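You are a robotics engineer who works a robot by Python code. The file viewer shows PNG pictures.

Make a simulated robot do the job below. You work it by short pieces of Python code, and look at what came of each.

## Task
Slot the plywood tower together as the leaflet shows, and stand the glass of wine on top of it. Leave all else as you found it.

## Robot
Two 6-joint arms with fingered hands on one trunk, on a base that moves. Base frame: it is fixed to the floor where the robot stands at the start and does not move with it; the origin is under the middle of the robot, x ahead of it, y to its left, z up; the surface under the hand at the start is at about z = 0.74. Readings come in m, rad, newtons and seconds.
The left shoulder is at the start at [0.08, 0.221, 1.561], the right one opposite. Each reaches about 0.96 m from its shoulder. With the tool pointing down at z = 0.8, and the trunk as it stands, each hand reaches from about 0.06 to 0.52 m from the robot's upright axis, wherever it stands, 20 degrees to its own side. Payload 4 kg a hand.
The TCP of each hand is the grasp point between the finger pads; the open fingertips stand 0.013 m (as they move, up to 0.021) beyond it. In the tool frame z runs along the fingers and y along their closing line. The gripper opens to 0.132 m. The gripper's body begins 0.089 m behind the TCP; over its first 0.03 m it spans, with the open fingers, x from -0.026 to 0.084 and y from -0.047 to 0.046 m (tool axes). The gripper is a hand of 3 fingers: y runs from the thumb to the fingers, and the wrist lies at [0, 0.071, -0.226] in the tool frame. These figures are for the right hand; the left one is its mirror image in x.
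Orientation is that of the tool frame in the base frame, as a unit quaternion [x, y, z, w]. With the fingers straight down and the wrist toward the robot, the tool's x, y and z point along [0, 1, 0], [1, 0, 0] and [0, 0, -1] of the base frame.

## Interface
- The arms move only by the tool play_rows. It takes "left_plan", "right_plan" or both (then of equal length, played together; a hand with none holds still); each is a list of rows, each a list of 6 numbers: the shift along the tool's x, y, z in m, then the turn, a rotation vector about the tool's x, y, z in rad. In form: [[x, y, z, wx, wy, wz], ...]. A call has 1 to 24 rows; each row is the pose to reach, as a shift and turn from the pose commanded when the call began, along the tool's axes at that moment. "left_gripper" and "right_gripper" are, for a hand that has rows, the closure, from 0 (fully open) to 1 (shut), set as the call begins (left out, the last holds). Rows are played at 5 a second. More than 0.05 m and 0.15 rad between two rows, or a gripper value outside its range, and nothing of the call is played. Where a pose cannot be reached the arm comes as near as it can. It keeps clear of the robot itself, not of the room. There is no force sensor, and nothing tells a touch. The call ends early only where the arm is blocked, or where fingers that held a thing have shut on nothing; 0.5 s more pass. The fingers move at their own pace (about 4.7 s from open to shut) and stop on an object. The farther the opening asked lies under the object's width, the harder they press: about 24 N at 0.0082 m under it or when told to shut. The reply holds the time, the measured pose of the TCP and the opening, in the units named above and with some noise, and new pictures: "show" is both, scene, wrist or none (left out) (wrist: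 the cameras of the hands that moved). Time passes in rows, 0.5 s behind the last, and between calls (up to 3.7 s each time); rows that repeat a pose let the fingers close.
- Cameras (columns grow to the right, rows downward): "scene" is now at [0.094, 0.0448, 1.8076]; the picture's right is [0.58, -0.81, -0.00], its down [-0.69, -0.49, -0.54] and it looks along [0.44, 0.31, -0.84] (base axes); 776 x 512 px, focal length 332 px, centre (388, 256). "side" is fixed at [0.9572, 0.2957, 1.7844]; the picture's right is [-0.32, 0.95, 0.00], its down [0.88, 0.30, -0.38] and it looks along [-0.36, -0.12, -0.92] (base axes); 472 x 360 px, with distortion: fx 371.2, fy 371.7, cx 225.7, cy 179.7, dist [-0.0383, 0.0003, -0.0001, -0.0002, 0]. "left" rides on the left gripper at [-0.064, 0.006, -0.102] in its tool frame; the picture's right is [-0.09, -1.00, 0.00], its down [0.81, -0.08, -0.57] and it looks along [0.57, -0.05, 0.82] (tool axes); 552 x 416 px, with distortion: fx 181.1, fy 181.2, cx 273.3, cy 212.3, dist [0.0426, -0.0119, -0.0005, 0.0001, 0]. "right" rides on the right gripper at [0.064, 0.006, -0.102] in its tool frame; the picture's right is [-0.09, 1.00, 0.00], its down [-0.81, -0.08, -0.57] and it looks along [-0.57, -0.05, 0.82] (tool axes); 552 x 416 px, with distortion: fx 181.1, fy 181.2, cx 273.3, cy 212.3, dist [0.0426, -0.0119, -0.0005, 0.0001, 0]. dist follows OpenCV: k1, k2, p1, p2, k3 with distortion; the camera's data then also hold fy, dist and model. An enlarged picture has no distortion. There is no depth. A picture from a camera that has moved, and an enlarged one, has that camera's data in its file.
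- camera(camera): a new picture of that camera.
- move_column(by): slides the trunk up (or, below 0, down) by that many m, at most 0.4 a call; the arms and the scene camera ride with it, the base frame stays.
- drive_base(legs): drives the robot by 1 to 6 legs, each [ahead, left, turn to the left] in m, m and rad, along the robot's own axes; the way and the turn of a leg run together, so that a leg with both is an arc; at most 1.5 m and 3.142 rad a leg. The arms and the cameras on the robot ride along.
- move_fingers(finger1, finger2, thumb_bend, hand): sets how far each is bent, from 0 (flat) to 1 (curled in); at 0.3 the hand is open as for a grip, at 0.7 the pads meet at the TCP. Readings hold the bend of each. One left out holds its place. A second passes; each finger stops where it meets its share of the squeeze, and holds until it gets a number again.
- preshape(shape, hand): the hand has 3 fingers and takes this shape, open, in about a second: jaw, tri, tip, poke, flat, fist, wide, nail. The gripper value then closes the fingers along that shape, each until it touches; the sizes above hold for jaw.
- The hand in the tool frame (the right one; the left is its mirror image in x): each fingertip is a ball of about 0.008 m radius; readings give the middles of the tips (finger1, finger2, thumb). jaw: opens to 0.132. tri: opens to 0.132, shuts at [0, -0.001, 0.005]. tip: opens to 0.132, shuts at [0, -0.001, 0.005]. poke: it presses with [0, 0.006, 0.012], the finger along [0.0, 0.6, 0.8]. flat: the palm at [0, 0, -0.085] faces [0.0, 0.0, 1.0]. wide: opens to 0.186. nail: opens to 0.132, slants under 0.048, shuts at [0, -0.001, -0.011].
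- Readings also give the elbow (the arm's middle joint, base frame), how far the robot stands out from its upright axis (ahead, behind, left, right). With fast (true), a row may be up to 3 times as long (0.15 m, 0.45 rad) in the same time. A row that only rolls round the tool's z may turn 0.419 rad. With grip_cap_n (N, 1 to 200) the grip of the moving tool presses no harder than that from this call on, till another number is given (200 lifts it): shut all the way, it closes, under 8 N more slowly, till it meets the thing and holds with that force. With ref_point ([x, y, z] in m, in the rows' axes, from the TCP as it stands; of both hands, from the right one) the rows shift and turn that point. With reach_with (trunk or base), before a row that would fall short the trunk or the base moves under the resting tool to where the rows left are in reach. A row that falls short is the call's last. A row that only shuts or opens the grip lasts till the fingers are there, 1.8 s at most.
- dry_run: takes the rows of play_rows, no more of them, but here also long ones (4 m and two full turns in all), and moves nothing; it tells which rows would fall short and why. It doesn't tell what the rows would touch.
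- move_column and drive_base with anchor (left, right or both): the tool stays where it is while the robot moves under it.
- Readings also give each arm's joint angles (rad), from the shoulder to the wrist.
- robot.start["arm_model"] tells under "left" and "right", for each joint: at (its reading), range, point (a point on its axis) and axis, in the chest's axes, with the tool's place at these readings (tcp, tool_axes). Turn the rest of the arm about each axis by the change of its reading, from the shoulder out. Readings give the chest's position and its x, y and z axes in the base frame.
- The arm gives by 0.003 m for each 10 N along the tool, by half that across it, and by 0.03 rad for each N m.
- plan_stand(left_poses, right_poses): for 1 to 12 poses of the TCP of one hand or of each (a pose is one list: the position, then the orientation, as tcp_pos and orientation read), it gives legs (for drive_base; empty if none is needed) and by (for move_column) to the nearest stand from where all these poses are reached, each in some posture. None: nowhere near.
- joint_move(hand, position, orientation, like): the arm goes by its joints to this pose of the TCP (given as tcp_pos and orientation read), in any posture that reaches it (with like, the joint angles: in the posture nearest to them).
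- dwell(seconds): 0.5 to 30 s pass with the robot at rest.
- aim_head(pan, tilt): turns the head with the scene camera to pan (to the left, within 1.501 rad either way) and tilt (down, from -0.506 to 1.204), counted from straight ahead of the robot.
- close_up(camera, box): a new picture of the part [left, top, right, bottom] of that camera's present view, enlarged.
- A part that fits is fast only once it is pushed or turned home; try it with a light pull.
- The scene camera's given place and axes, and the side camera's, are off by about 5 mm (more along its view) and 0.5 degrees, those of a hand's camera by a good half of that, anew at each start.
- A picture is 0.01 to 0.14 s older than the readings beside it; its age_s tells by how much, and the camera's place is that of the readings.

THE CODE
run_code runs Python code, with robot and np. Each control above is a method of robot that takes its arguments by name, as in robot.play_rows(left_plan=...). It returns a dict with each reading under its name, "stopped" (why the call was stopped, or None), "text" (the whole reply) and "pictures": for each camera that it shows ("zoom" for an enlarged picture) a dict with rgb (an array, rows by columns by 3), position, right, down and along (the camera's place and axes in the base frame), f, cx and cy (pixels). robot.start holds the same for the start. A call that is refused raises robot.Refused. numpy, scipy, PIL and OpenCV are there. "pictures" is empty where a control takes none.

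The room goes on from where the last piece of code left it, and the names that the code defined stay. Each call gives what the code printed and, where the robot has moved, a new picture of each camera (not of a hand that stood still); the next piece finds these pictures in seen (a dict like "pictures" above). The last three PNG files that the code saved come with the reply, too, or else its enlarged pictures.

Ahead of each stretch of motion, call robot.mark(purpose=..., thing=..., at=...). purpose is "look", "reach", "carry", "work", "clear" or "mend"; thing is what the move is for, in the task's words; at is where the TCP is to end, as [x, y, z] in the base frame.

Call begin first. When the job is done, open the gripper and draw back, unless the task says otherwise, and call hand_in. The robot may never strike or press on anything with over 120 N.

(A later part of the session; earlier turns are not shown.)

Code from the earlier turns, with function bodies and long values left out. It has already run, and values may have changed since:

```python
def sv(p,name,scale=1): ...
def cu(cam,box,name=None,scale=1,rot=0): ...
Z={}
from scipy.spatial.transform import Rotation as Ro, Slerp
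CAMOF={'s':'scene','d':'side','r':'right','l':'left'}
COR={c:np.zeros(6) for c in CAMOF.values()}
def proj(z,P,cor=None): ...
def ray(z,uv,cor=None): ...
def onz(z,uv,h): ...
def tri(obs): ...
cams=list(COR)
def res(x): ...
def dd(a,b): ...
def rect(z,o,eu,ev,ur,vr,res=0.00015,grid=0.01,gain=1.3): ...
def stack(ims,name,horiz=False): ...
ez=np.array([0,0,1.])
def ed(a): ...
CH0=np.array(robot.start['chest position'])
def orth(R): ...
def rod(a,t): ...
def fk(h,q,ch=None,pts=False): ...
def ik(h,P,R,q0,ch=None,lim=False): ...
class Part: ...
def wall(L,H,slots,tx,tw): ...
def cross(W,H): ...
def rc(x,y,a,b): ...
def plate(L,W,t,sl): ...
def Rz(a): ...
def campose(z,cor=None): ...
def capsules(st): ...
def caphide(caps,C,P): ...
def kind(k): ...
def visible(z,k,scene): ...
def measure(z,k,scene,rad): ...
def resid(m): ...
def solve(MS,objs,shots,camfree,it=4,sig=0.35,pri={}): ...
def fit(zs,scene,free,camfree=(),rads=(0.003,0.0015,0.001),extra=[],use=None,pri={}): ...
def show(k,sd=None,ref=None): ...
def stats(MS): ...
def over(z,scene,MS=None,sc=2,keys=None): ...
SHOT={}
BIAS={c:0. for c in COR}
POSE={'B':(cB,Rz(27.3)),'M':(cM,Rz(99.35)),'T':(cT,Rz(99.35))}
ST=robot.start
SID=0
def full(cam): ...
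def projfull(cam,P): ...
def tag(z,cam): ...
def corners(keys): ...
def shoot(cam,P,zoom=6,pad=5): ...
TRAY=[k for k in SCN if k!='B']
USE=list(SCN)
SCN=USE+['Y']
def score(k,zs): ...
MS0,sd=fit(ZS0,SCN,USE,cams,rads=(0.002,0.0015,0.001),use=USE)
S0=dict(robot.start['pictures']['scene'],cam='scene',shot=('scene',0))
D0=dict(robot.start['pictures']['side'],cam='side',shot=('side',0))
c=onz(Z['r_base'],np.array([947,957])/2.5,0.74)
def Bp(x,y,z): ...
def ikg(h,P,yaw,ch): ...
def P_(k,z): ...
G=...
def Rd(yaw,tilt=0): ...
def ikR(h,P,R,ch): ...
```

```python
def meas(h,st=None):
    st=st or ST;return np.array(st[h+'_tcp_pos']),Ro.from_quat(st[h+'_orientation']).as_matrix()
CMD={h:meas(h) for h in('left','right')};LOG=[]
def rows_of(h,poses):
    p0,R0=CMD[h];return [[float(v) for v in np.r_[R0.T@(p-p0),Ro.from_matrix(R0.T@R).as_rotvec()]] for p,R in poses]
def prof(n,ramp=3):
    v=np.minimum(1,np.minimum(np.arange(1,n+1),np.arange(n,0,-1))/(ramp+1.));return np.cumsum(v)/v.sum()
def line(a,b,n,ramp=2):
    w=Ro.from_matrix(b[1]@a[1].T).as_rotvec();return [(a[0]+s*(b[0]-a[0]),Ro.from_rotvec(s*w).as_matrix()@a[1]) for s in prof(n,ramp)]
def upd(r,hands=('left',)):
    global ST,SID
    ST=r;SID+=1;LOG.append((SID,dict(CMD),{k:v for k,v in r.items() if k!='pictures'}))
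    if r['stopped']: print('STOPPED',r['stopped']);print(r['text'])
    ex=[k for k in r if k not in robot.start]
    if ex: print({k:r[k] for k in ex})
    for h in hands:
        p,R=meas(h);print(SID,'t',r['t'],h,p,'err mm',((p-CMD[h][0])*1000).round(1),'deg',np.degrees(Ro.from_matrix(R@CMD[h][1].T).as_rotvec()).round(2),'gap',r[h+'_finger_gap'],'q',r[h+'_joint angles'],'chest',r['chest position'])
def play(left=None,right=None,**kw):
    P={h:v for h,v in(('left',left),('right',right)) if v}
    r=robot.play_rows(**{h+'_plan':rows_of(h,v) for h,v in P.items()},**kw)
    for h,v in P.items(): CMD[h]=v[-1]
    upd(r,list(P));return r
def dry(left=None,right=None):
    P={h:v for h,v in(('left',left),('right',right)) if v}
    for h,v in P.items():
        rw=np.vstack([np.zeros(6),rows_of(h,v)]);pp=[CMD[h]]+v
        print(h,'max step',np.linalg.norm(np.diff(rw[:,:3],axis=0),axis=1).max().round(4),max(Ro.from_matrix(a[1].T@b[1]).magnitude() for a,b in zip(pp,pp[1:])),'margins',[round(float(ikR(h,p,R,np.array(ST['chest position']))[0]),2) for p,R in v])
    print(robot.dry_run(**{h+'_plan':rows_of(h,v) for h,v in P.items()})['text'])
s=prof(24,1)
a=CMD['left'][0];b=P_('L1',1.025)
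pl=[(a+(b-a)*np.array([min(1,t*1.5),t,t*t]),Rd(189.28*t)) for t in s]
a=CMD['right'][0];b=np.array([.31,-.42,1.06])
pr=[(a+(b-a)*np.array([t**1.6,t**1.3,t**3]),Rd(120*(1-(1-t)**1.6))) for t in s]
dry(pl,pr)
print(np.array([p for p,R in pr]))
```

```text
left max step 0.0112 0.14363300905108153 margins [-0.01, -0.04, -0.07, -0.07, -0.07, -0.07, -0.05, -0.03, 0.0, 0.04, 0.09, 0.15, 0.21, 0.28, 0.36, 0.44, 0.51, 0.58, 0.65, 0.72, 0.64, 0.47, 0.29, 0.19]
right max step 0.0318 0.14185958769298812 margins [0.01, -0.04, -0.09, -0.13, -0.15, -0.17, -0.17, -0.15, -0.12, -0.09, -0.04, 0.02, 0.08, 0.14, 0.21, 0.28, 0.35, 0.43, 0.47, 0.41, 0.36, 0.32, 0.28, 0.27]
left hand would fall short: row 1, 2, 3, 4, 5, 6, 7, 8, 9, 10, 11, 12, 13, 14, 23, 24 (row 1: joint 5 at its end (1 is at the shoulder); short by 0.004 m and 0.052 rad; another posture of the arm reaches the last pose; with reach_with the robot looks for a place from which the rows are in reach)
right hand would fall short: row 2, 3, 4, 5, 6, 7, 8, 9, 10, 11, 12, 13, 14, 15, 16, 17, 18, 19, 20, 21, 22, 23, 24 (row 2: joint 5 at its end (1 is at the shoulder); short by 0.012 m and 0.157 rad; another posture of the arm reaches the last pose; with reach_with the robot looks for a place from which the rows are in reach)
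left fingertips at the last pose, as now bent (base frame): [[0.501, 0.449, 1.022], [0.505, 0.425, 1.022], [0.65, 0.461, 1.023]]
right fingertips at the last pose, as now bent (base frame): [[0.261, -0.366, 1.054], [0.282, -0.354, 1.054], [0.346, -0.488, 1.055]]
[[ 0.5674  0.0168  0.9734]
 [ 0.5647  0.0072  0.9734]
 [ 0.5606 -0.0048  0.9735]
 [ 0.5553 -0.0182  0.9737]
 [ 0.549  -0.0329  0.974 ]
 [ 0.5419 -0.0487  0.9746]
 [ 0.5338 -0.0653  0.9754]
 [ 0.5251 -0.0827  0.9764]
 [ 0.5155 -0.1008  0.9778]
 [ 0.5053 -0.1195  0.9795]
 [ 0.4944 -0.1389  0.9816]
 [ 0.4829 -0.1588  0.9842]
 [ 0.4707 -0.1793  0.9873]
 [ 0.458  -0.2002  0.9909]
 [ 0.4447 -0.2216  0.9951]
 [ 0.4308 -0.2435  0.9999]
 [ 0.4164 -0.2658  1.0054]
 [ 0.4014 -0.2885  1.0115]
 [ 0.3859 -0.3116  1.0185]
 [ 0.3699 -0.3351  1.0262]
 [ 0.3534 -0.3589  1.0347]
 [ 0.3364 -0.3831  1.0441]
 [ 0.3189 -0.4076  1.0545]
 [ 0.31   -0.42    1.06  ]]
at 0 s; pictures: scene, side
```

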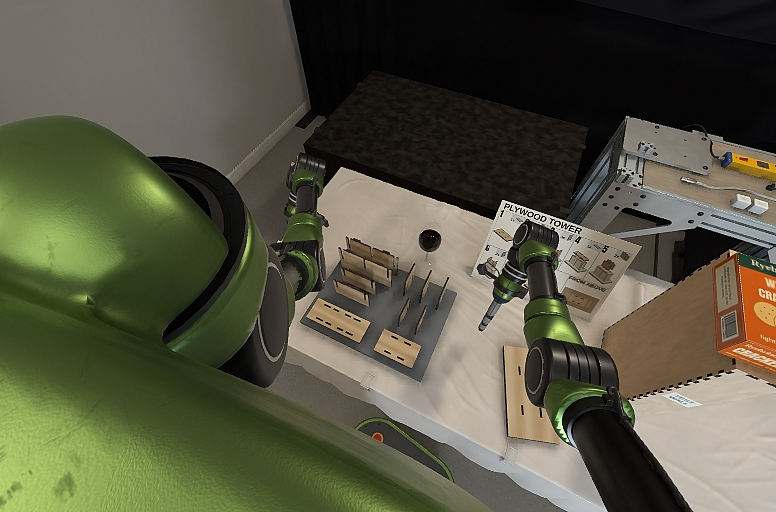

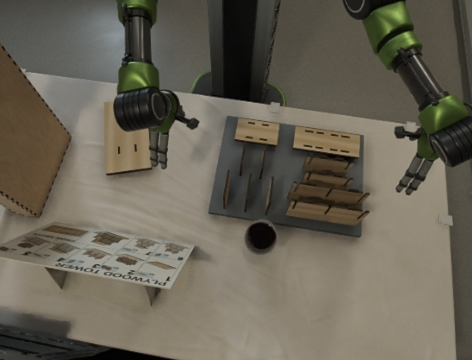

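```python
def jpath(h,P,R,n,ramp=1,start=None):
    ch=np.array(ST['chest position']);a=start or CMD[h];q0=ikR(h,*a,ch)[1];q1=ikR(h,P,R,ch)[1]
    return [fk(h,q0+t*(q1-q0),ch) for t in prof(n,ramp)]
pl=jpath('left',P_('L1',1.025),Rd(189.28),24);pr=jpath('right',np.array([.31,-.42,1.06]),Rd(115),24)
dry(pl,pr)
print(np.c_[[p for p,R in pl],[R[:,2] for p,R in pl],[p for p,R in pr],[R[:,2] for p,R in pr]].round(3))
```

```text
left max step 0.026 0.16895351090496175 margins [0.03, 0.07, 0.1, 0.14, 0.18, 0.22, 0.25, 0.29, 0.33, 0.37, 0.4, 0.44, 0.48, 0.52, 0.55, 0.59, 0.63, 0.67, 0.7, 0.74, 0.59, 0.43, 0.27, 0.19]
right max step 0.0372 0.11542429145495751 margins [0.04, 0.07, 0.1, 0.12, 0.15, 0.18, 0.21, 0.24, 0.26, 0.29, 0.32, 0.35, 0.37, 0.4, 0.43, 0.46, 0.49, 0.51, 0.54, 0.54, 0.46, 0.39, 0.31, 0.27]
left hand would fall short: row 23 (row 23: joint 5 at its end (1 is at the shoulder); short by 0.019 m and 4.398 rad; another posture of the arm reaches the last pose; with reach_with the robot looks for a place from which the rows are in reach)
left fingertips at the last pose, as now bent (base frame): [[0.501, 0.449, 1.022], [0.505, 0.425, 1.022], [0.65, 0.461, 1.023]]
right fingertips at the last pose, as now bent (base frame): [[0.266, -0.362, 1.054], [0.288, -0.351, 1.054], [0.34, -0.491, 1.055]]
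[[ 0.449  0.6    0.97   0.028  0.054 -0.998  0.576  0.013  0.969  0.027  0.037 -0.999]
 [ 0.462  0.61   0.97   0.077  0.159 -0.984  0.59  -0.002  0.962  0.085  0.112 -0.99 ]
 [ 0.475  0.62   0.972  0.116  0.259 -0.959  0.601 -0.018  0.957  0.139  0.182 -0.973]
 [ 0.486  0.629  0.976  0.144  0.354 -0.924  0.61  -0.035  0.954  0.189  0.245 -0.951]
 [ 0.495  0.636  0.981  0.16   0.441 -0.883  0.617 -0.053  0.952  0.231  0.302 -0.925]
 [ 0.502  0.642  0.986  0.164  0.52  -0.839  0.62  -0.072  0.952  0.267  0.352 -0.897]
 [ 0.508  0.647  0.993  0.155  0.588 -0.794  0.62  -0.091  0.953  0.296  0.396 -0.869]
 [ 0.512  0.649  0.999  0.134  0.645 -0.752  0.618 -0.111  0.954  0.316  0.434 -0.844]
 [ 0.514  0.65   1.005  0.104  0.69  -0.716  0.613 -0.132  0.957  0.33   0.465 -0.822]
 [ 0.516  0.649  1.01   0.065  0.723 -0.688  0.605 -0.152  0.96   0.336  0.489 -0.805]
 [ 0.516  0.645  1.014  0.02   0.743 -0.669  0.594 -0.173  0.963  0.336  0.506 -0.794]
 [ 0.516  0.64   1.018 -0.028  0.75  -0.661  0.581 -0.194  0.967  0.331  0.516 -0.79 ]
 [ 0.515  0.632  1.02  -0.076  0.743 -0.665  0.566 -0.215  0.97   0.32   0.518 -0.793]
 [ 0.515  0.623  1.02  -0.122  0.723 -0.681  0.548 -0.235  0.975  0.305  0.512 -0.803]
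 [ 0.515  0.611  1.02  -0.161  0.689 -0.706  0.529 -0.256  0.979  0.287  0.497 -0.819]
 [ 0.517  0.598  1.019 -0.192  0.643 -0.741  0.508 -0.277  0.984  0.265  0.473 -0.84 ]
 [ 0.519  0.582  1.018 -0.212  0.586 -0.782  0.485 -0.297  0.99   0.24   0.439 -0.866]
 [ 0.524  0.565  1.016 -0.219  0.517 -0.828  0.461 -0.318  0.996  0.212  0.395 -0.894]
 [ 0.529  0.547  1.015 -0.212  0.438 -0.874  0.436 -0.338  1.004  0.182  0.342 -0.922]
 [ 0.537  0.527  1.014 -0.19   0.35  -0.917  0.41  -0.357  1.013  0.148  0.28  -0.949]
 [ 0.546  0.506  1.015 -0.152  0.256 -0.955  0.383 -0.376  1.024  0.111  0.208 -0.972]
 [ 0.557  0.484  1.017 -0.101  0.155 -0.983  0.354 -0.394  1.037  0.07   0.129 -0.989]
 [ 0.57   0.461  1.022 -0.036  0.052 -0.998  0.325 -0.412  1.052  0.024  0.044 -0.999]
 [ 0.576  0.45   1.025  0.     0.    -1.     0.31  -0.42   1.06  -0.    -0.    -1.   ]]
at 0 s; pictures: scene, side
```

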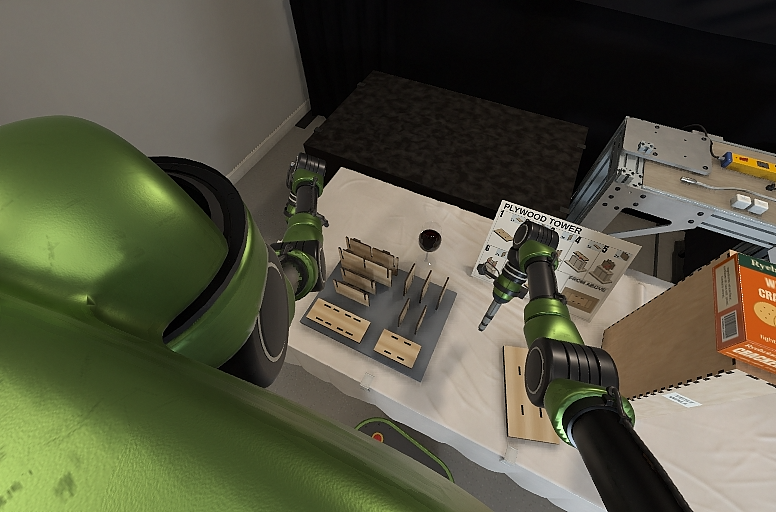

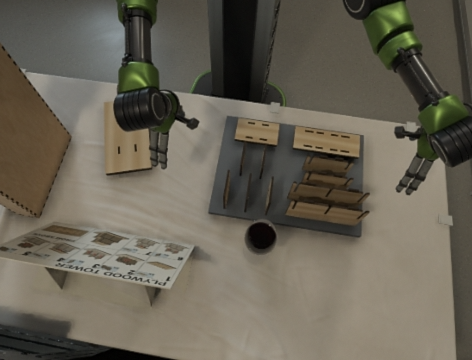

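```python
def rows_of(h,poses):
    p0,R0=CMD[h];out=[];w0=np.zeros(3)
    for p,R in poses:
        w=Ro.from_matrix(R0.T@R).as_rotvec();a=np.linalg.norm(w)
        if a>1 and np.linalg.norm(w*(1-2*np.pi/a)-w0)<np.linalg.norm(w-w0): w=w*(1-2*np.pi/a)
        w0=w;out.append([float(v) for v in np.r_[R0.T@(p-p0),w]])
    return out
def lean(az,deg): return Ro.from_rotvec(-np.radians(deg)*ed(az+90)).as_matrix()
s=prof(24,1)
a=CMD['left'][0];b=P_('L1',1.025)
pl=[(a+(b-a)*np.array([t,t,t*t]),lean(35,9*np.sin(np.pi*t**0.7))@Rd(189.28*t)) for t in s]
a=CMD['right'][0];b=np.array([.31,-.42,1.06])
pr=[(a+(b-a)*np.array([t**1.5,t**1.2,t**2.5]),lean(5,15*np.sin(np.pi*t**0.65))@Rd(118*(1-(1-t)**1.4))) for t in s]
dry(pl,pr)
print(np.linalg.norm(np.diff(np.array(rows_of('left',pl))[:,3:],axis=0),axis=1).max(),np.linalg.norm(np.diff(np.array(rows_of('right',pr))[:,3:],axis=0),axis=1).max())
```

```text
left max step 0.0097 0.14827160504669318 margins [-0.01, -0.04, -0.07, -0.09, -0.1, -0.1, -0.09, -0.06, -0.03, 0.01, 0.06, 0.12, 0.18, 0.26, 0.33, 0.41, 0.5, 0.58, 0.65, 0.73, 0.67, 0.48, 0.29, 0.19]
right max step 0.0294 0.13943877360761775 margins [-0.02, -0.05, -0.08, -0.09, -0.1, -0.09, -0.08, -0.06, -0.03, 0.01, 0.05, 0.1, 0.16, 0.22, 0.28, 0.35, 0.42, 0.46, 0.41, 0.37, 0.34, 0.31, 0.28, 0.27]
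left hand would fall short: row 1, 2, 3, 4, 5, 6, 7, 8, 9, 10, 11, 12, 13, 14, 15, 16, 17, 18, 19, 20, 21, 22, 23, 24 (row 1: joint 5 at its end (1 is at the shoulder); short by 0.003 m and 0.035 rad; another posture of the arm reaches the last pose; with reach_with the robot looks for a place from which the rows are in reach)
right hand would fall short: row 1, 2, 3, 4, 5, 6, 7, 8, 9, 10, 11, 12, 13, 14, 15, 16, 17, 18, 19, 20, 21, 22, 23, 24 (row 1: joint 5 at its end (1 is at the shoulder); short by 0.005 m and 0.087 rad; another posture of the arm reaches the last pose; with reach_with the robot looks for a place from which the rows are in reach)
left fingertips at the last pose, as now bent (base frame): [[0.501, 0.449, 1.022], [0.505, 0.425, 1.022], [0.65, 0.461, 1.023]]
right fingertips at the last pose, as now bent (base frame): [[0.263, -0.364, 1.054], [0.284, -0.353, 1.054], [0.344, -0.49, 1.055]]
0.1482728631620972 0.13944495412933888
at 0 s; pictures: scene, side
```

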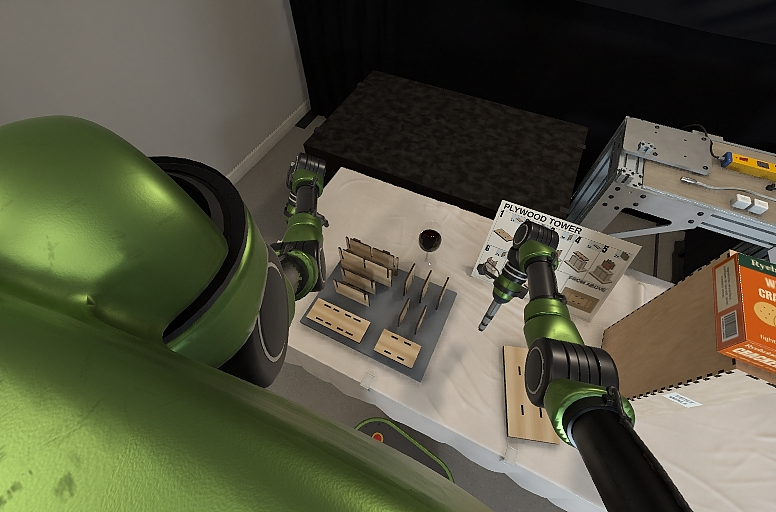

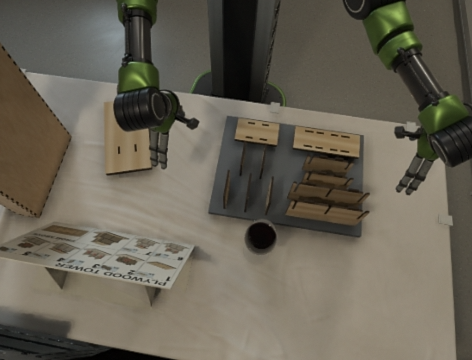

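```python
def blend(A,B,w): return [(a[0]*(1-w)+b[0]*w,Ro.from_rotvec(w*Ro.from_matrix(b[1]@a[1].T).as_rotvec()).as_matrix()@a[1]) for a,b in zip(A,B)]
s=prof(24,0.5)
a=CMD['left'][0];b=P_('L1',1.025)
pl=blend([(a+(b-a)*np.array([1-(1-t)**2,t**1.5,t**3]),Rd(189.28*t)) for t in s],jpath('left',b,Rd(189.28),24,0.5),0.4)
a=CMD['right'][0];b=np.array([.31,-.42,1.06])
pr=blend([(a+(b-a)*np.array([t**2,t**1.2,t**3]),Rd(118*(1-(1-t)**1.4))) for t in s],jpath('right',b,Rd(118),24,0.5),0.55)
dry(pl,pr)
print(np.linalg.norm(np.diff(np.array(rows_of('left',pl))[:,3:],axis=0),axis=1).max())
for p,R in pr[10:]:
    F=p+np.array([[0,.075,0],[0,-.075,0],[0,.071,-.226],[.07,0,-.11]])@R.T;print(p,np.hypot(F[:,0]-.555,F[:,1]+.364).min().round(3),F[0])
```

```text
left max step 0.0161 0.15137530934964885 margins [0.01, 0.01, 0.01, 0.02, 0.03, 0.04, 0.06, 0.08, 0.11, 0.14, 0.18, 0.22, 0.28, 0.33, 0.4, 0.46, 0.53, 0.59, 0.66, 0.72, 0.65, 0.49, 0.31, 0.19]
right max step 0.0343 0.10527215071478986 margins [0.03, 0.02, 0.01, 0.01, 0.01, 0.01, 0.02, 0.04, 0.07, 0.1, 0.13, 0.17, 0.21, 0.26, 0.31, 0.36, 0.41, 0.46, 0.51, 0.49, 0.43, 0.37, 0.31, 0.27]
every row is in reach
left fingertips at the last pose, as now bent (base frame): [[0.501, 0.449, 1.022], [0.505, 0.425, 1.022], [0.65, 0.461, 1.023]]
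right fingertips at the last pose, as now bent (base frame): [[0.263, -0.364, 1.054], [0.284, -0.353, 1.054], [0.344, -0.49, 1.055]]
0.1521599885248869
[ 0.5577 -0.1625  0.9721] 0.145 [ 0.5932 -0.1024  0.9993]
[ 0.5457 -0.1826  0.9752] 0.124 [ 0.5744 -0.119   1.0027]
[ 0.5321 -0.2028  0.9786] 0.105 [ 0.5539 -0.1363  1.0056]
[ 0.517  -0.2232  0.9824] 0.089 [ 0.5318 -0.1544  1.0084]
[ 0.5005 -0.2437  0.9866] 0.08 [ 0.5085 -0.1732  1.0109]
[ 0.4826 -0.2643  0.9913] 0.079 [ 0.484  -0.1926  1.0135]
[ 0.4636 -0.2849  0.9967] 0.087 [ 0.4587 -0.2127  1.0163]
[ 0.4433 -0.3056  1.0028] 0.102 [ 0.4325 -0.2333  1.0195]
[ 0.422  -0.3262  1.0098] 0.122 [ 0.4058 -0.2543  1.0235]
[ 0.3997 -0.3468  1.018 ] 0.144 [ 0.3784 -0.2756  1.0285]
[ 0.3765 -0.3672  1.0274] 0.169 [ 0.3506 -0.2972  1.0348]
[ 0.3523 -0.3873  1.0382] 0.196 [ 0.3224 -0.3187  1.0427]
[ 0.3272 -0.4071  1.0507] 0.224 [ 0.2938 -0.3399  1.0524]
[ 0.31 -0.42  1.06] 0.243 [ 0.2748 -0.3538  1.06  ]
at 0 s; pictures: scene, side
```

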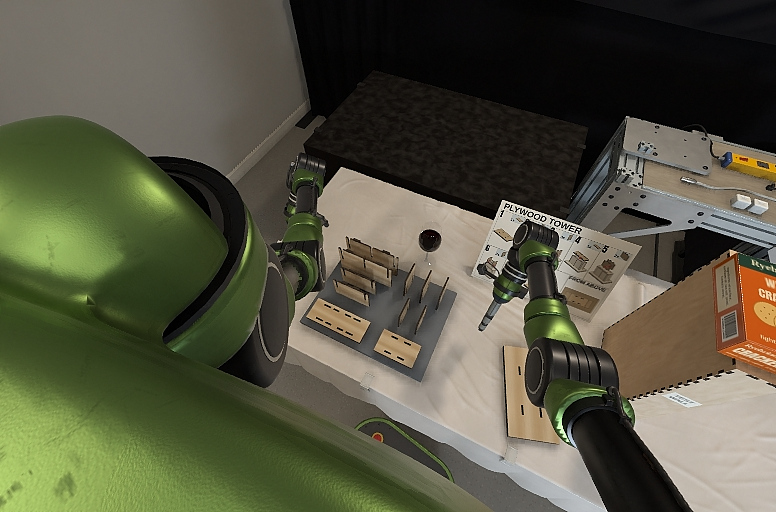

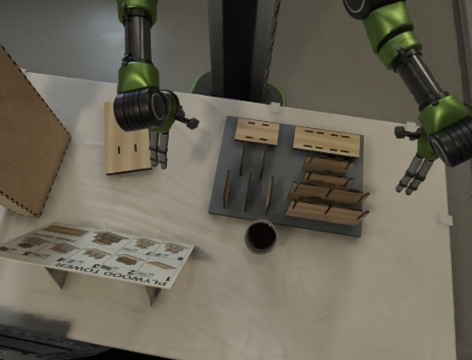

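```python
s=prof(24,0.05)
a=CMD['left'][0];b=P_('L1',1.025)
pl=blend([(a+(b-a)*np.array([1-(1-t)**2,t**1.5,t**3]),Rd(189.28*t)) for t in s],jpath('left',b,Rd(189.28),24,0.05),0.4)
a=CMD['right'][0];b=np.array([.31,-.42,1.06])
pr=blend([(a+(b-a)*np.array([t**2,t**1.2,t**3]),Rd(118*(1-(1-t)**1.4))) for t in s],jpath('right',b,Rd(118),24,0.05),0.55)
pr=[(p+np.array([-.04,.015,0])*np.sin(np.pi*t**1.4)**2,R) for (p,R),t in zip(pr,s)]
d=robot.dry_run(left_plan=rows_of('left',pl),right_plan=rows_of('right',pr))['text'];print(d)
if d.startswith('every row'):
    robot.mark(purpose='reach',thing='long wall of the plywood tower',at=[0.576,0.45,0.858])
    play(pl,pr,left_gripper=0.78)
    def snap(keys,cams=(('scene',6),('side',6),('left',3),('right',4))):
        return [z for cam,zm in cams for z in shoot(cam,corners(keys),zm)]
    ZS1=snap(TRAY,(('left',2.5),('scene',6)))+snap(['B'],(('right',4),('scene',6)))
    if not ST['stopped']:
        z0=ST['chest position'][2]
        r=robot.move_column(by=-0.10)
        for h in CMD: CMD[h]=(CMD[h][0]+[0,0,-0.10],CMD[h][1])
        upd(r,['left','right']);print(r['text'])
```

```text
every row is in reach
left fingertips at the last pose, as now bent (base frame): [[0.501, 0.449, 1.022], [0.505, 0.425, 1.022], [0.65, 0.461, 1.023]]
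right fingertips at the last pose, as now bent (base frame): [[0.263, -0.364, 1.054], [0.284, -0.353, 1.054], [0.344, -0.49, 1.055]]
{"left joints allow a turn about the tool's z of": [1.745, 0.0], "right joints allow a turn about the tool's z of": [1.047, -0.175]}
1 t 6.2 left [0.5744 0.4487 1.0269] err mm [-1.8 -1.3  1.9] deg [-0.01  0.16 -0.2 ] gap 0.0291 q [0.469, 0.264, 0.0, 1.55, 0.215, -1.148, 2.812] chest [0.0025, -0.0001, 1.5612]
1 t 6.2 right [ 0.3101 -0.4218  1.0583] err mm [ 0.1 -1.8 -1.7] deg [ 0.17 -0.19  0.38] gap 0.132 q [0.627, -0.349, 0.0, 2.292, -0.288, -1.306, -2.705] chest [0.0025, -0.0001, 1.5612]
2 t 7.9 left [0.5746 0.4491 0.927 ] err mm [-1.6 -0.9  2. ] deg [-0.01  0.16 -0.2 ] gap 0.0291 q [0.469, 0.264, 0.0, 1.55, 0.215, -1.148, 2.812] chest [0.0022, 0.0012, 1.4607]
2 t 7.9 right [ 0.31   -0.4228  0.9586] err mm [ 0.  -2.8 -1.4] deg [ 0.06 -0.22  0.38] gap 0.132 q [0.628, -0.349, 0.0, 2.295, -0.288, -1.307, -2.709] chest [0.0022, 0.0012, 1.4607]
t: 7.9
left_tcp_pos: [0.5746, 0.4491, 0.927]
left_orientation: [0.761, -0.649, -0.001, 0.001]
left_finger_gap: 0.0291
left_shape: jaw
left_bend: [0.61, 0.61, 0.61]
left_fingertips: [[-0.012, 0.022, 0.0048], [0.0127, 0.0215, 0.0044], [-0.0003, -0.023, 0.0044]]
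left_joint angles: [0.469, 0.264, 0.0, 1.55, 0.215, -1.148, 2.812]
left_elbow: [0.2007, 0.2831, 1.1084]
right_tcp_pos: [0.31, -0.4228, 0.9586]
right_orientation: [-0.245, 0.969, 0.0, 0.002]
right_finger_gap: 0.132
right_shape: jaw
right_bend: [0.3, 0.3, 0.3]
right_fingertips: [[0.0115, 0.074, 0.0057], [-0.012, 0.0743, 0.0053], [-0.0005, -0.0747, 0.0045]]
right_joint angles: [0.628, -0.349, 0.0, 2.295, -0.288, -1.307, -2.709]
right_elbow: [0.0055, -0.166, 1.0969]
trunk travel left (down, up): [-0.713, 0.127]
robot x, y, heading: [0.0013, -0.0001, -0.0]
stands out: [0.642, 0.29, 0.537, 0.503]
chest position: [0.0022, 0.0012, 1.4607]
chest axes: [[1.0, 0.0, -0.0018], [0.0, 1.0, -0.0004], [0.0018, 0.0004, 1.0]]
head pan, tilt: [0.618, 0.995]
at 8 s; pictures: scene, right, left, side, 066_zoom.png, 067_zoom.png, 068_zoom.png
```

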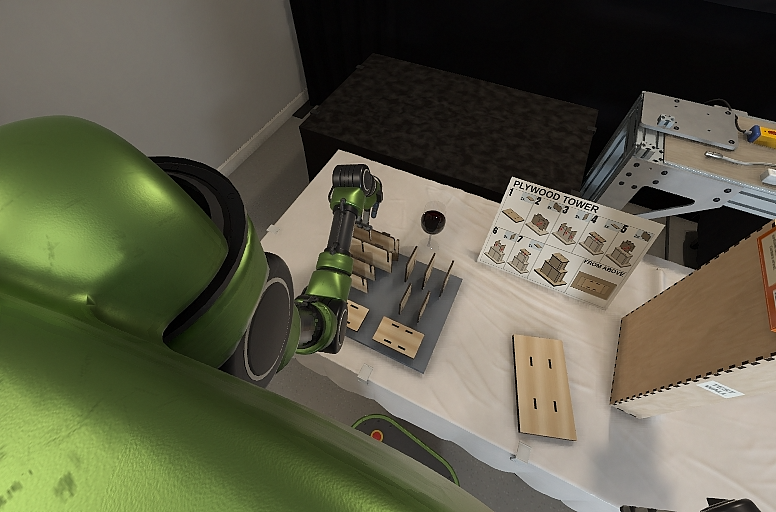

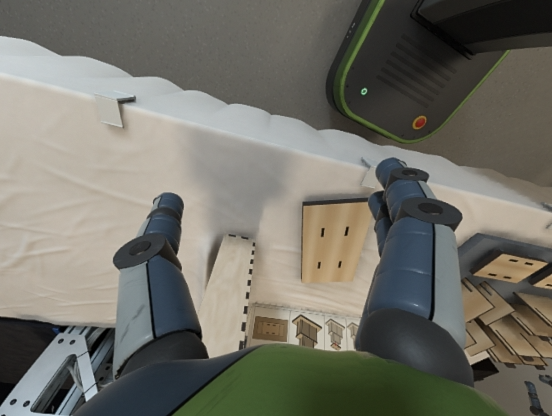

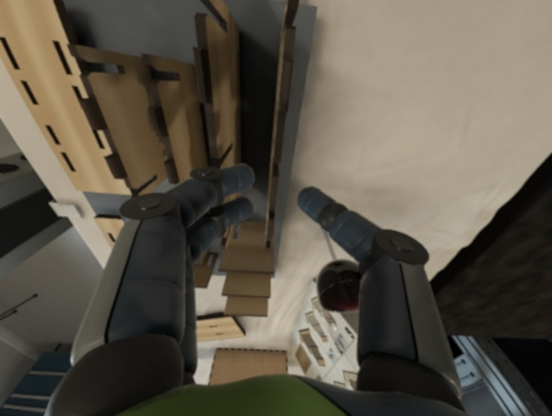

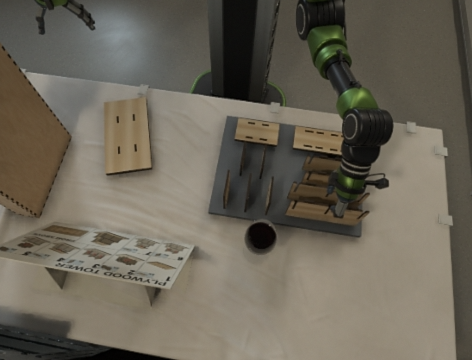

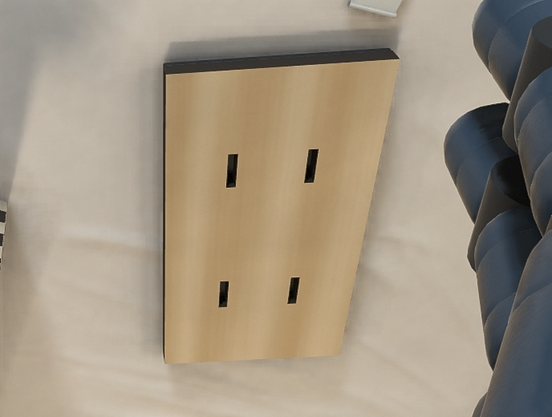

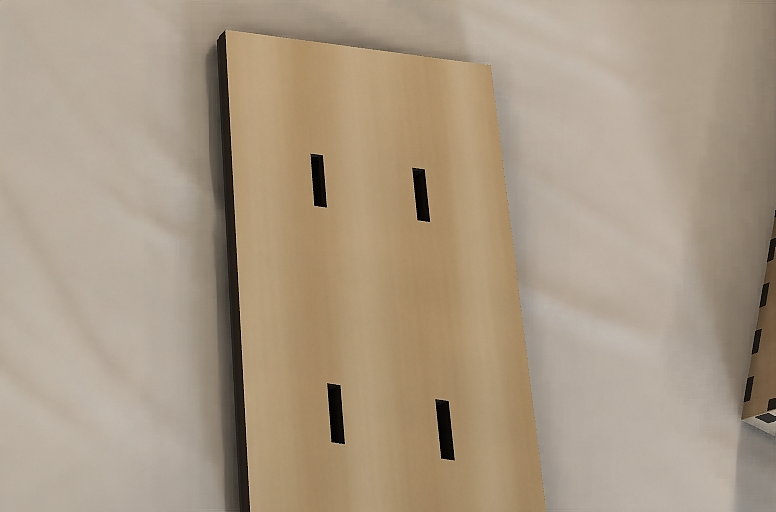

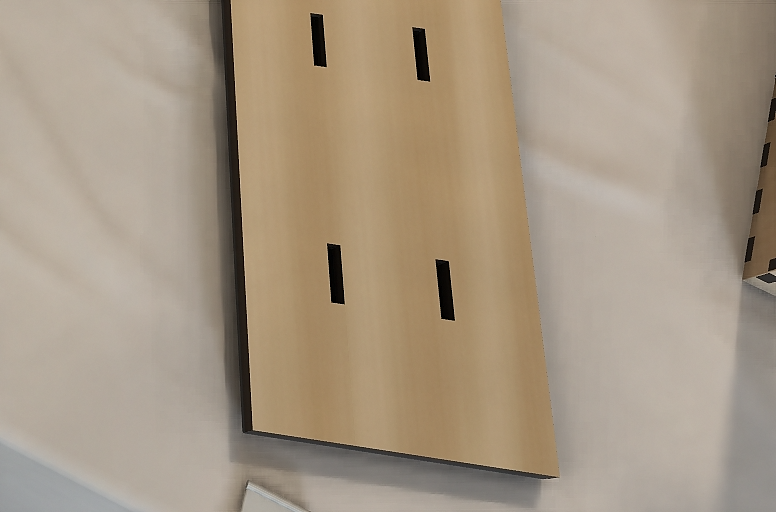

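```python
ZS2=snap(TRAY,(('left',2.5),('scene',6)))+snap(['B'],(('right',4),('scene',6),('side',6),('left',5)))
def boot(zs,use,rads=(0.006,0.004,0.002,0.001)):
    return fit(zs,SCN,[],(),rads=rads,use=use)
boot(ZS1+ZS2,USE)
MS1,sd=fit(ZS1+ZS2,SCN,USE,cams,rads=(0.0015,0.001),use=USE,extra=MS0)
for k in USE: show(k,sd)
print(COR,BIAS);stats(MS1)
for k,v in SHOT.items(): print(k,(v*1000).round(2))
zl=tag(cu('left',[100,130,450,393]),'left')
def toolrect(z,h,x,res=0.00025):
    p,R=meas(h);return rect(z,p+R@[x,0,0],R[:,1],-R[:,2],(-.08,.08),(-.02,.06),res,gain=1.6)
stack([toolrect(zl,'left',-.012,.00012),toolrect(zl,'left',0,.00012)],'a.png')
over(zl,SCN,None,2.5).save('b.png')
cu('scene',[470,170,675,315],'c.png',2)
```

```text
B in world mm [ 494.9  -193.67  758.99] yaw,pitch,roll [27.19  0.   -0.01] sd [0.35 0.24 1.79] [0.01 0.01 0.04]
M in world mm [334.19 411.25 782.21] yaw,pitch,roll [99.19 -0.02  0.05] sd [0.25 0.27 1.78] [0.03 0.03 0.04]
T in world mm [368.53 199.09 782.13] yaw,pitch,roll [99.2  -0.    0.01] sd [0.24 0.26 1.78] [0.04 0.04 0.04]
L1 in world mm [575.84 450.31 760.32] yaw,pitch,roll [99.19  0.    0.02] sd [0.27 0.24 1.78] [0.03 0.03 0.04]
L2 in world mm [526.55 442.36 760.36] yaw,pitch,roll [99.19 -0.01 -0.  ] sd [0.26 0.24 1.78] [0.03 0.03 0.04]
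S1 in world mm [477.24 434.4  760.35] yaw,pitch,roll [99.19 -0.01 -0.01] sd [0.26 0.24 1.78] [0.04 0.03 0.04]
S2 in world mm [427.95 426.41 760.32] yaw,pitch,roll [99.19 -0.01 -0.02] sd [0.26 0.25 1.78] [0.03 0.03 0.04]
C1 in world mm [576.04 293.44 747.67] yaw,pitch,roll [-170.82    0.01   -0.02] sd [0.25 0.24 1.78] [0.03 0.05 0.04]
C2 in world mm [585.58 234.21 747.7 ] yaw,pitch,roll [-170.79   -0.     -0.02] sd [0.26 0.24 1.78] [0.03 0.05 0.04]
C3 in world mm [595.14 175.03 747.63] yaw,pitch,roll [-170.81   -0.     -0.02] sd [0.26 0.24 1.78] [0.04 0.05 0.06]
D1 in world mm [472.24 246.25 747.76] yaw,pitch,roll [-170.8    -0.     -0.03] sd [0.28 0.25 1.81] [0.04 0.05 0.05]
D2 in world mm [482.06 187.11 747.27] yaw,pitch,roll [-170.8     0.     -0.01] sd [0.39 0.26 1.89] [0.04 0.06 0.05]
{'scene': array([-0.0014,  0.0042, -0.0063,  0.0002,  0.006 ,  0.0035]), 'side': array([ 0.0007, -0.0028,  0.0036,  0.006 , -0.0016,  0.0004]), 'right': array([-0.0007,  0.0008, -0.0011,  0.0019, -0.0025, -0.0023]), 'left': array([-0.0014,  0.0008,  0.0054, -0.0031,  0.0012,  0.0031])} {'scene': np.float64(-0.04274640192649225), 'side': np.float64(-0.06298694572772531), 'right': np.float64(-0.05864696195683089), 'left': np.float64(-0.23190912499874014)}
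le1 M n1081 0.18; le1 L1 n140 0.20; le1 L2 n485 0.11; le1 S1 n576 0.13; le1 S2 n615 0.18; le1 T n48 0.19; le1 C1 n158 0.19; le1 C2 n158 0.14; le1 C3 n176 0.08; sc1 M n283 0.05; sc1 L1 n264 0.05; sc1 L2 n259 0.05; sc1 S1 n148 0.08; sc1 S2 n176 0.06; sc1 C1 n566 0.08; sc1 C2 n622 0.05; sc1 D1 n531 0.07; sc1 D2 n458 0.06; sc1 C3 n40 0.08; sc1 T n411 0.06; ri1 B n333 0.09; sc1 B n793 0.10; le2 M n305 0.13; le2 L2 n248 0.12; le2 S1 n259 0.10; le2 S2 n281 0.13; le2 L1 n62 0.10; le2 B n248 0.21; le2 T n66 0.11; le2 C1 n118 0.21; le2 C2 n118 0.14; le2 C3 n102 0.12; sc2 L1 n246 0.07; sc2 L2 n274 0.07; sc2 S1 n164 0.08; sc2 S2 n275 0.07; sc2 C1 n468 0.07; sc2 C2 n303 0.07; sc2 D1 n521 0.07; sc2 C3 n47 0.08; sc2 D2 n247 0.06; sc2 M n201 0.05; sc2 T n450 0.06; ri2 B n329 0.11; sc2 B n708 0.11; si2 B n639 0.15
('right', 0) [-0.04  0.05 -0.21  0.5  -0.13 -0.65]
('left', 0) [-0.03  0.13 -0.23  0.31  0.12 -0.82]
('side', 0) [-0.  0.  0. -0. -0.  0.]
('scene', 0) [ 0.    0.06 -0.09  0.06  0.07  0.01]
('scene', 1) [0.01 0.1  0.01 0.1  0.04 0.01]
('right', 2) [ 0.04 -0.22  0.    0.7  -0.2  -0.48]
('left', 2) [ 0.45 -1.   -0.09 -0.38  0.07  0.38]
('right', 1) [-0.02  0.2   0.2  -0.74 -0.3   0.56]
('scene', 2) [-0.04 -0.09  0.04 -0.16  0.01  0.06]
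('left', 1) [-0.48  0.9   0.37 -0.72  0.11  1.22]
('side', 2) [ 0. -0.  0.  0.  0. -0.]
at 8 s; pictures: a.png, b.png, c.png
```

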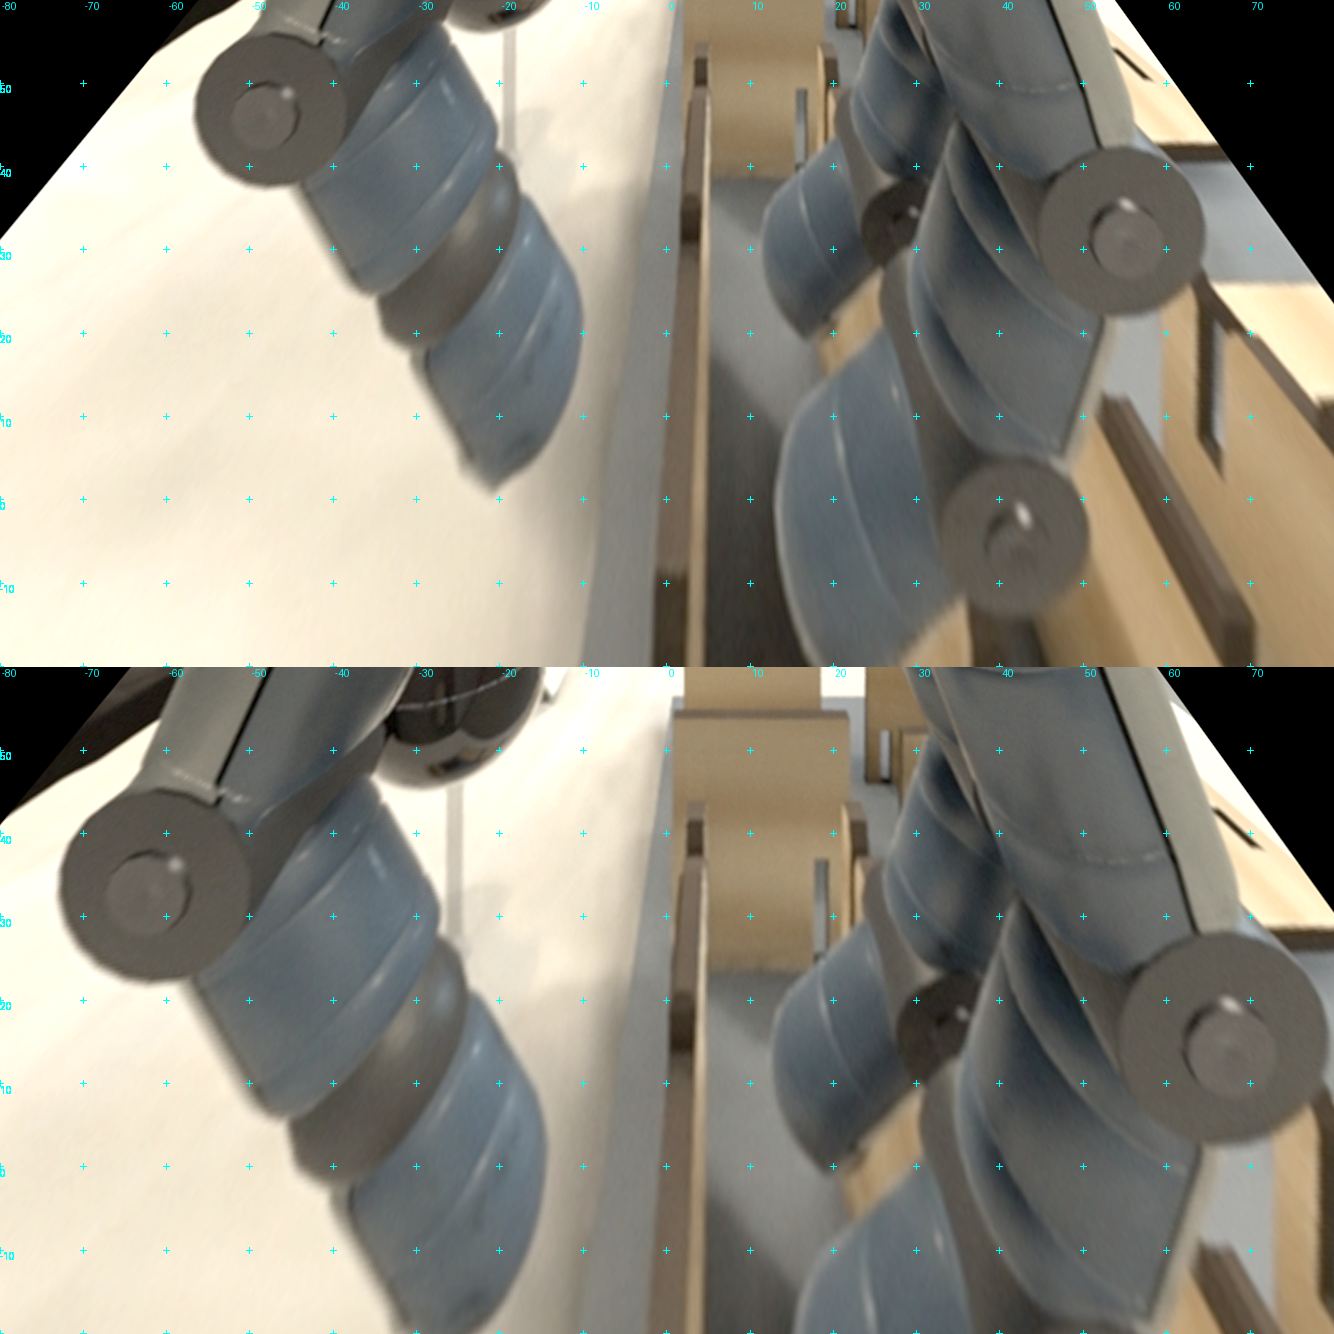

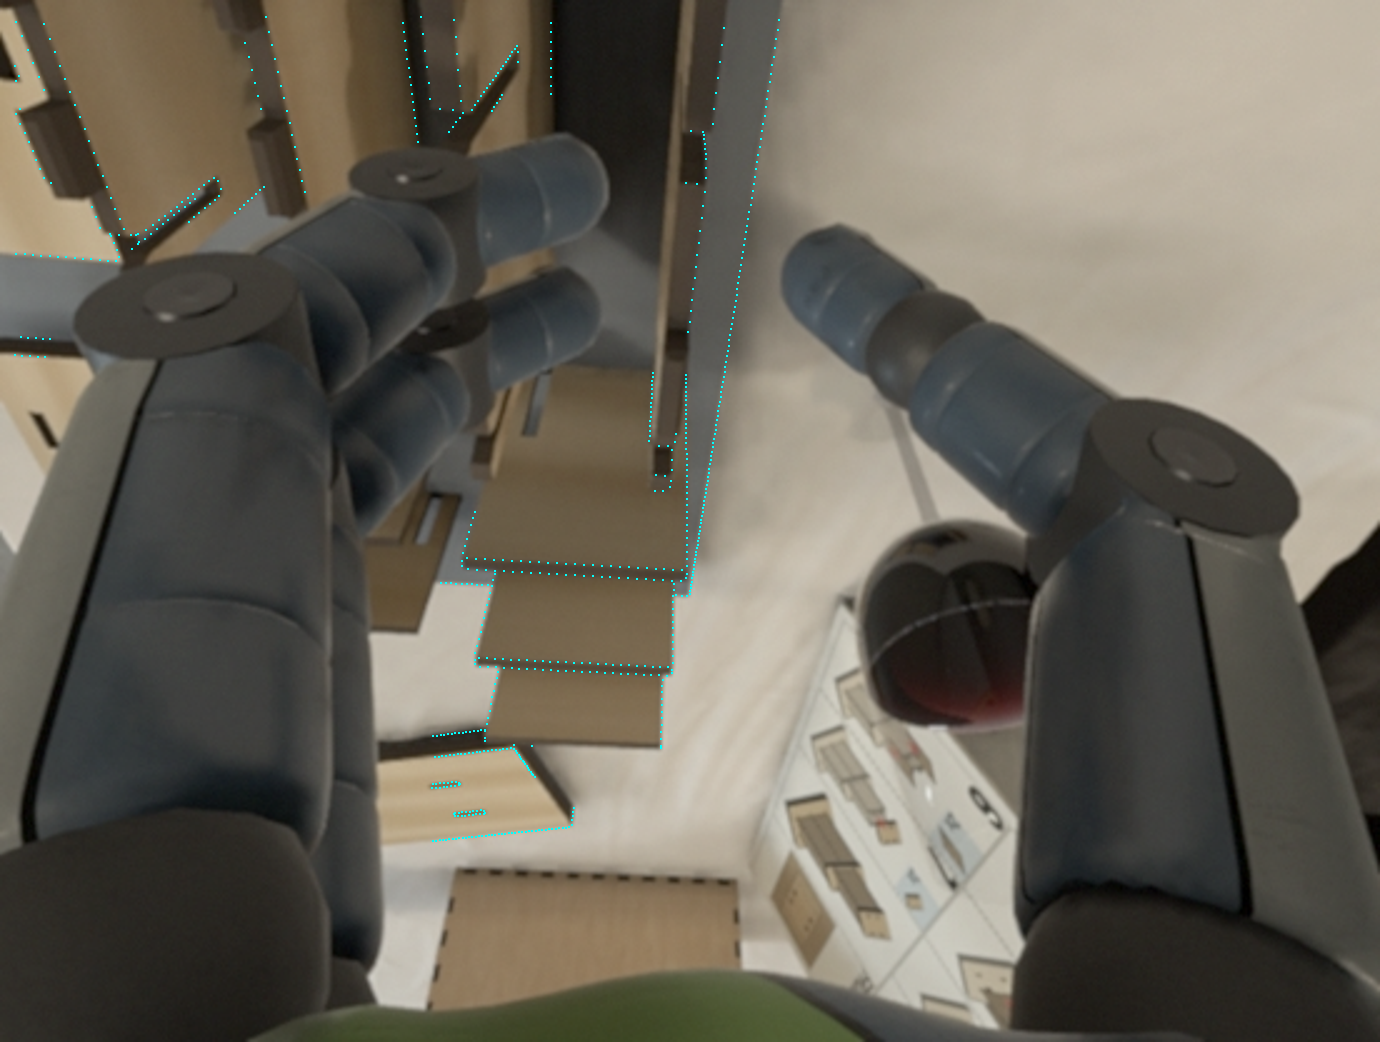

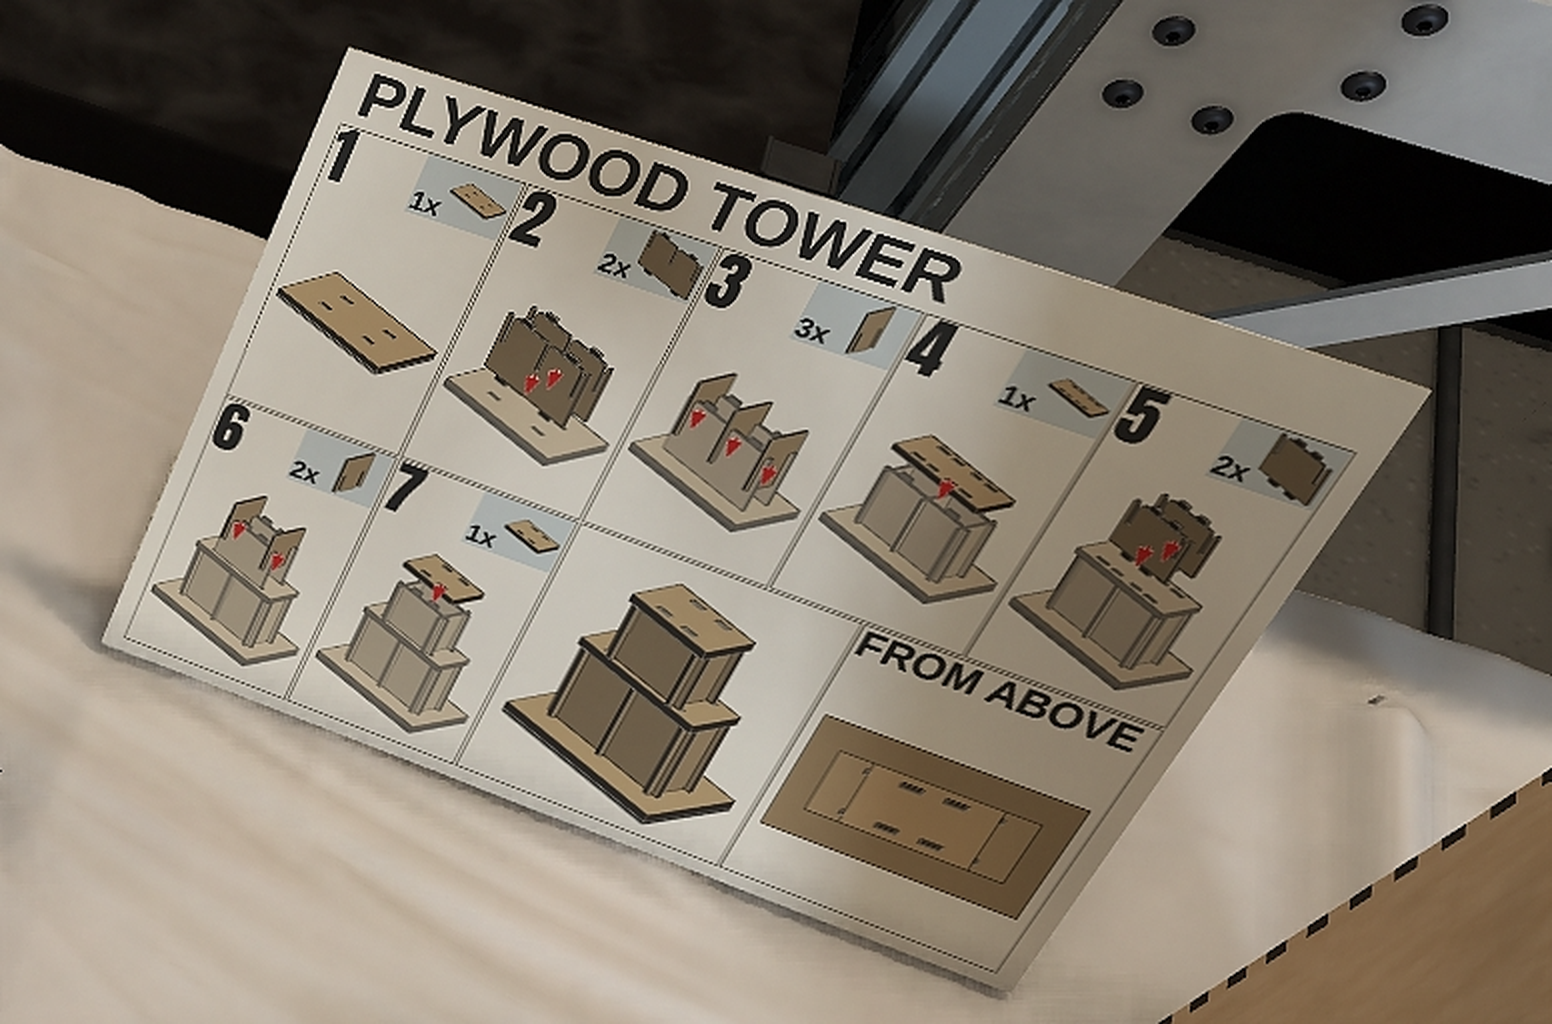

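```python
def capsules(st):
    out=[]
    for h in('left','right'):
        p=np.array(st[h+'_tcp_pos']);R=Ro.from_quat(st[h+'_orientation']).as_matrix();sx=1 if h=='right' else -1
        W=lambda v:p+R@np.array(v,float)
        for j,t in enumerate(st[h+'_fingertips']):
            sg=1 if j<2 else -1;k=[t[0],sg*((0.041 if j<2 else 0.044)+0.24*abs(t[1])),-0.045];k2=[t[0],sg*(0.021+0.66*abs(t[1])),-0.015]
            out+=[(W(t),W(k2),0.0105),(W(k2),W(k),0.012),(W(k),W([t[0],sg*0.03,-0.095]),0.0135)]
        out+=[(W([0,0,-0.13]),W([0,0.071,-0.226]),0.048),(W([0,0,-0.125]),W([sx*0.07,0.006,-0.118]),0.02),(W([0,-.03,-0.108]),W([0,.03,-0.108]),0.026)]
        J=fk(h,st[h+'_joint angles'],np.array(st['chest position']),True)[2]
        out+=[(J[5],J[4],0.042),(J[4],J[3],0.055),(J[3],J[1],0.055)]
    return out
def rebase(h='left'): CMD[h]=meas(h)
def inhand(k,h='left'):
    p,R=meas(h);return R.T@(POSE[k][0]-p),R.T@POSE[k][1]
def showhand(k,h='left'):
    p,R=meas(h);P,Q=POSE[k];print('TCP in',k,((Q.T@(p-P))*1000).round(2),'tool axes',(Q.T@R).T.round(4).tolist(),'tips',ST[h+'_fingertips'])
rebase();rebase('right')
robot.mark(purpose='reach',thing='long wall of the plywood tower',at=list(P_('L1',0.862)))
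play(line(CMD['left'],(P_('L1',0.862),Rd(189.19)),7),left_gripper=0.86)
zs=snap(['L1','L2','S1'],(('left',2.5),))
MS,sd=boot(zs,USE,(0.002,0.001));stats(MS);print(SHOT[('left',SID)]*1000);showhand('L1')
over(tag(cu('left',[170,110,390,276]),'left'),SCN,None,2).save('a.png')
```

```text
{"left joints allow a turn about the tool's z of": [5.934, -0.175]}
3 t 9.6 left [0.5773 0.449  0.8622] err mm [ 1.5 -1.3  0.2] deg [-0.01  0.16 -0.11] gap 0.0182 q [0.471, 0.265, 0.0, 1.356, 0.239, -0.962, 2.761] chest [0.0019, 0.0012, 1.4609]
le3 L2 n246 0.13; le3 S1 n96 0.13; le3 S2 n93 0.16; le3 L1 n42 0.10; le3 M n7 0.20; le3 T n55 0.23; le3 C1 n91 0.24
[ 0.2599  0.9231  0.7239 -0.5941  0.3424  0.1443]
TCP in L1 [ -1.53  -1.2  101.88] tool axes [[-1.0, 0.0019, -0.0002], [0.0019, 1.0, 0.0025], [0.0002, 0.0025, -1.0]] tips [[-0.0125, 0.0171, 0.0053], [0.012, 0.0171, 0.0054], [0.0, -0.0177, 0.0047]]
at 10 s; pictures: scene, left, side, a.png
```

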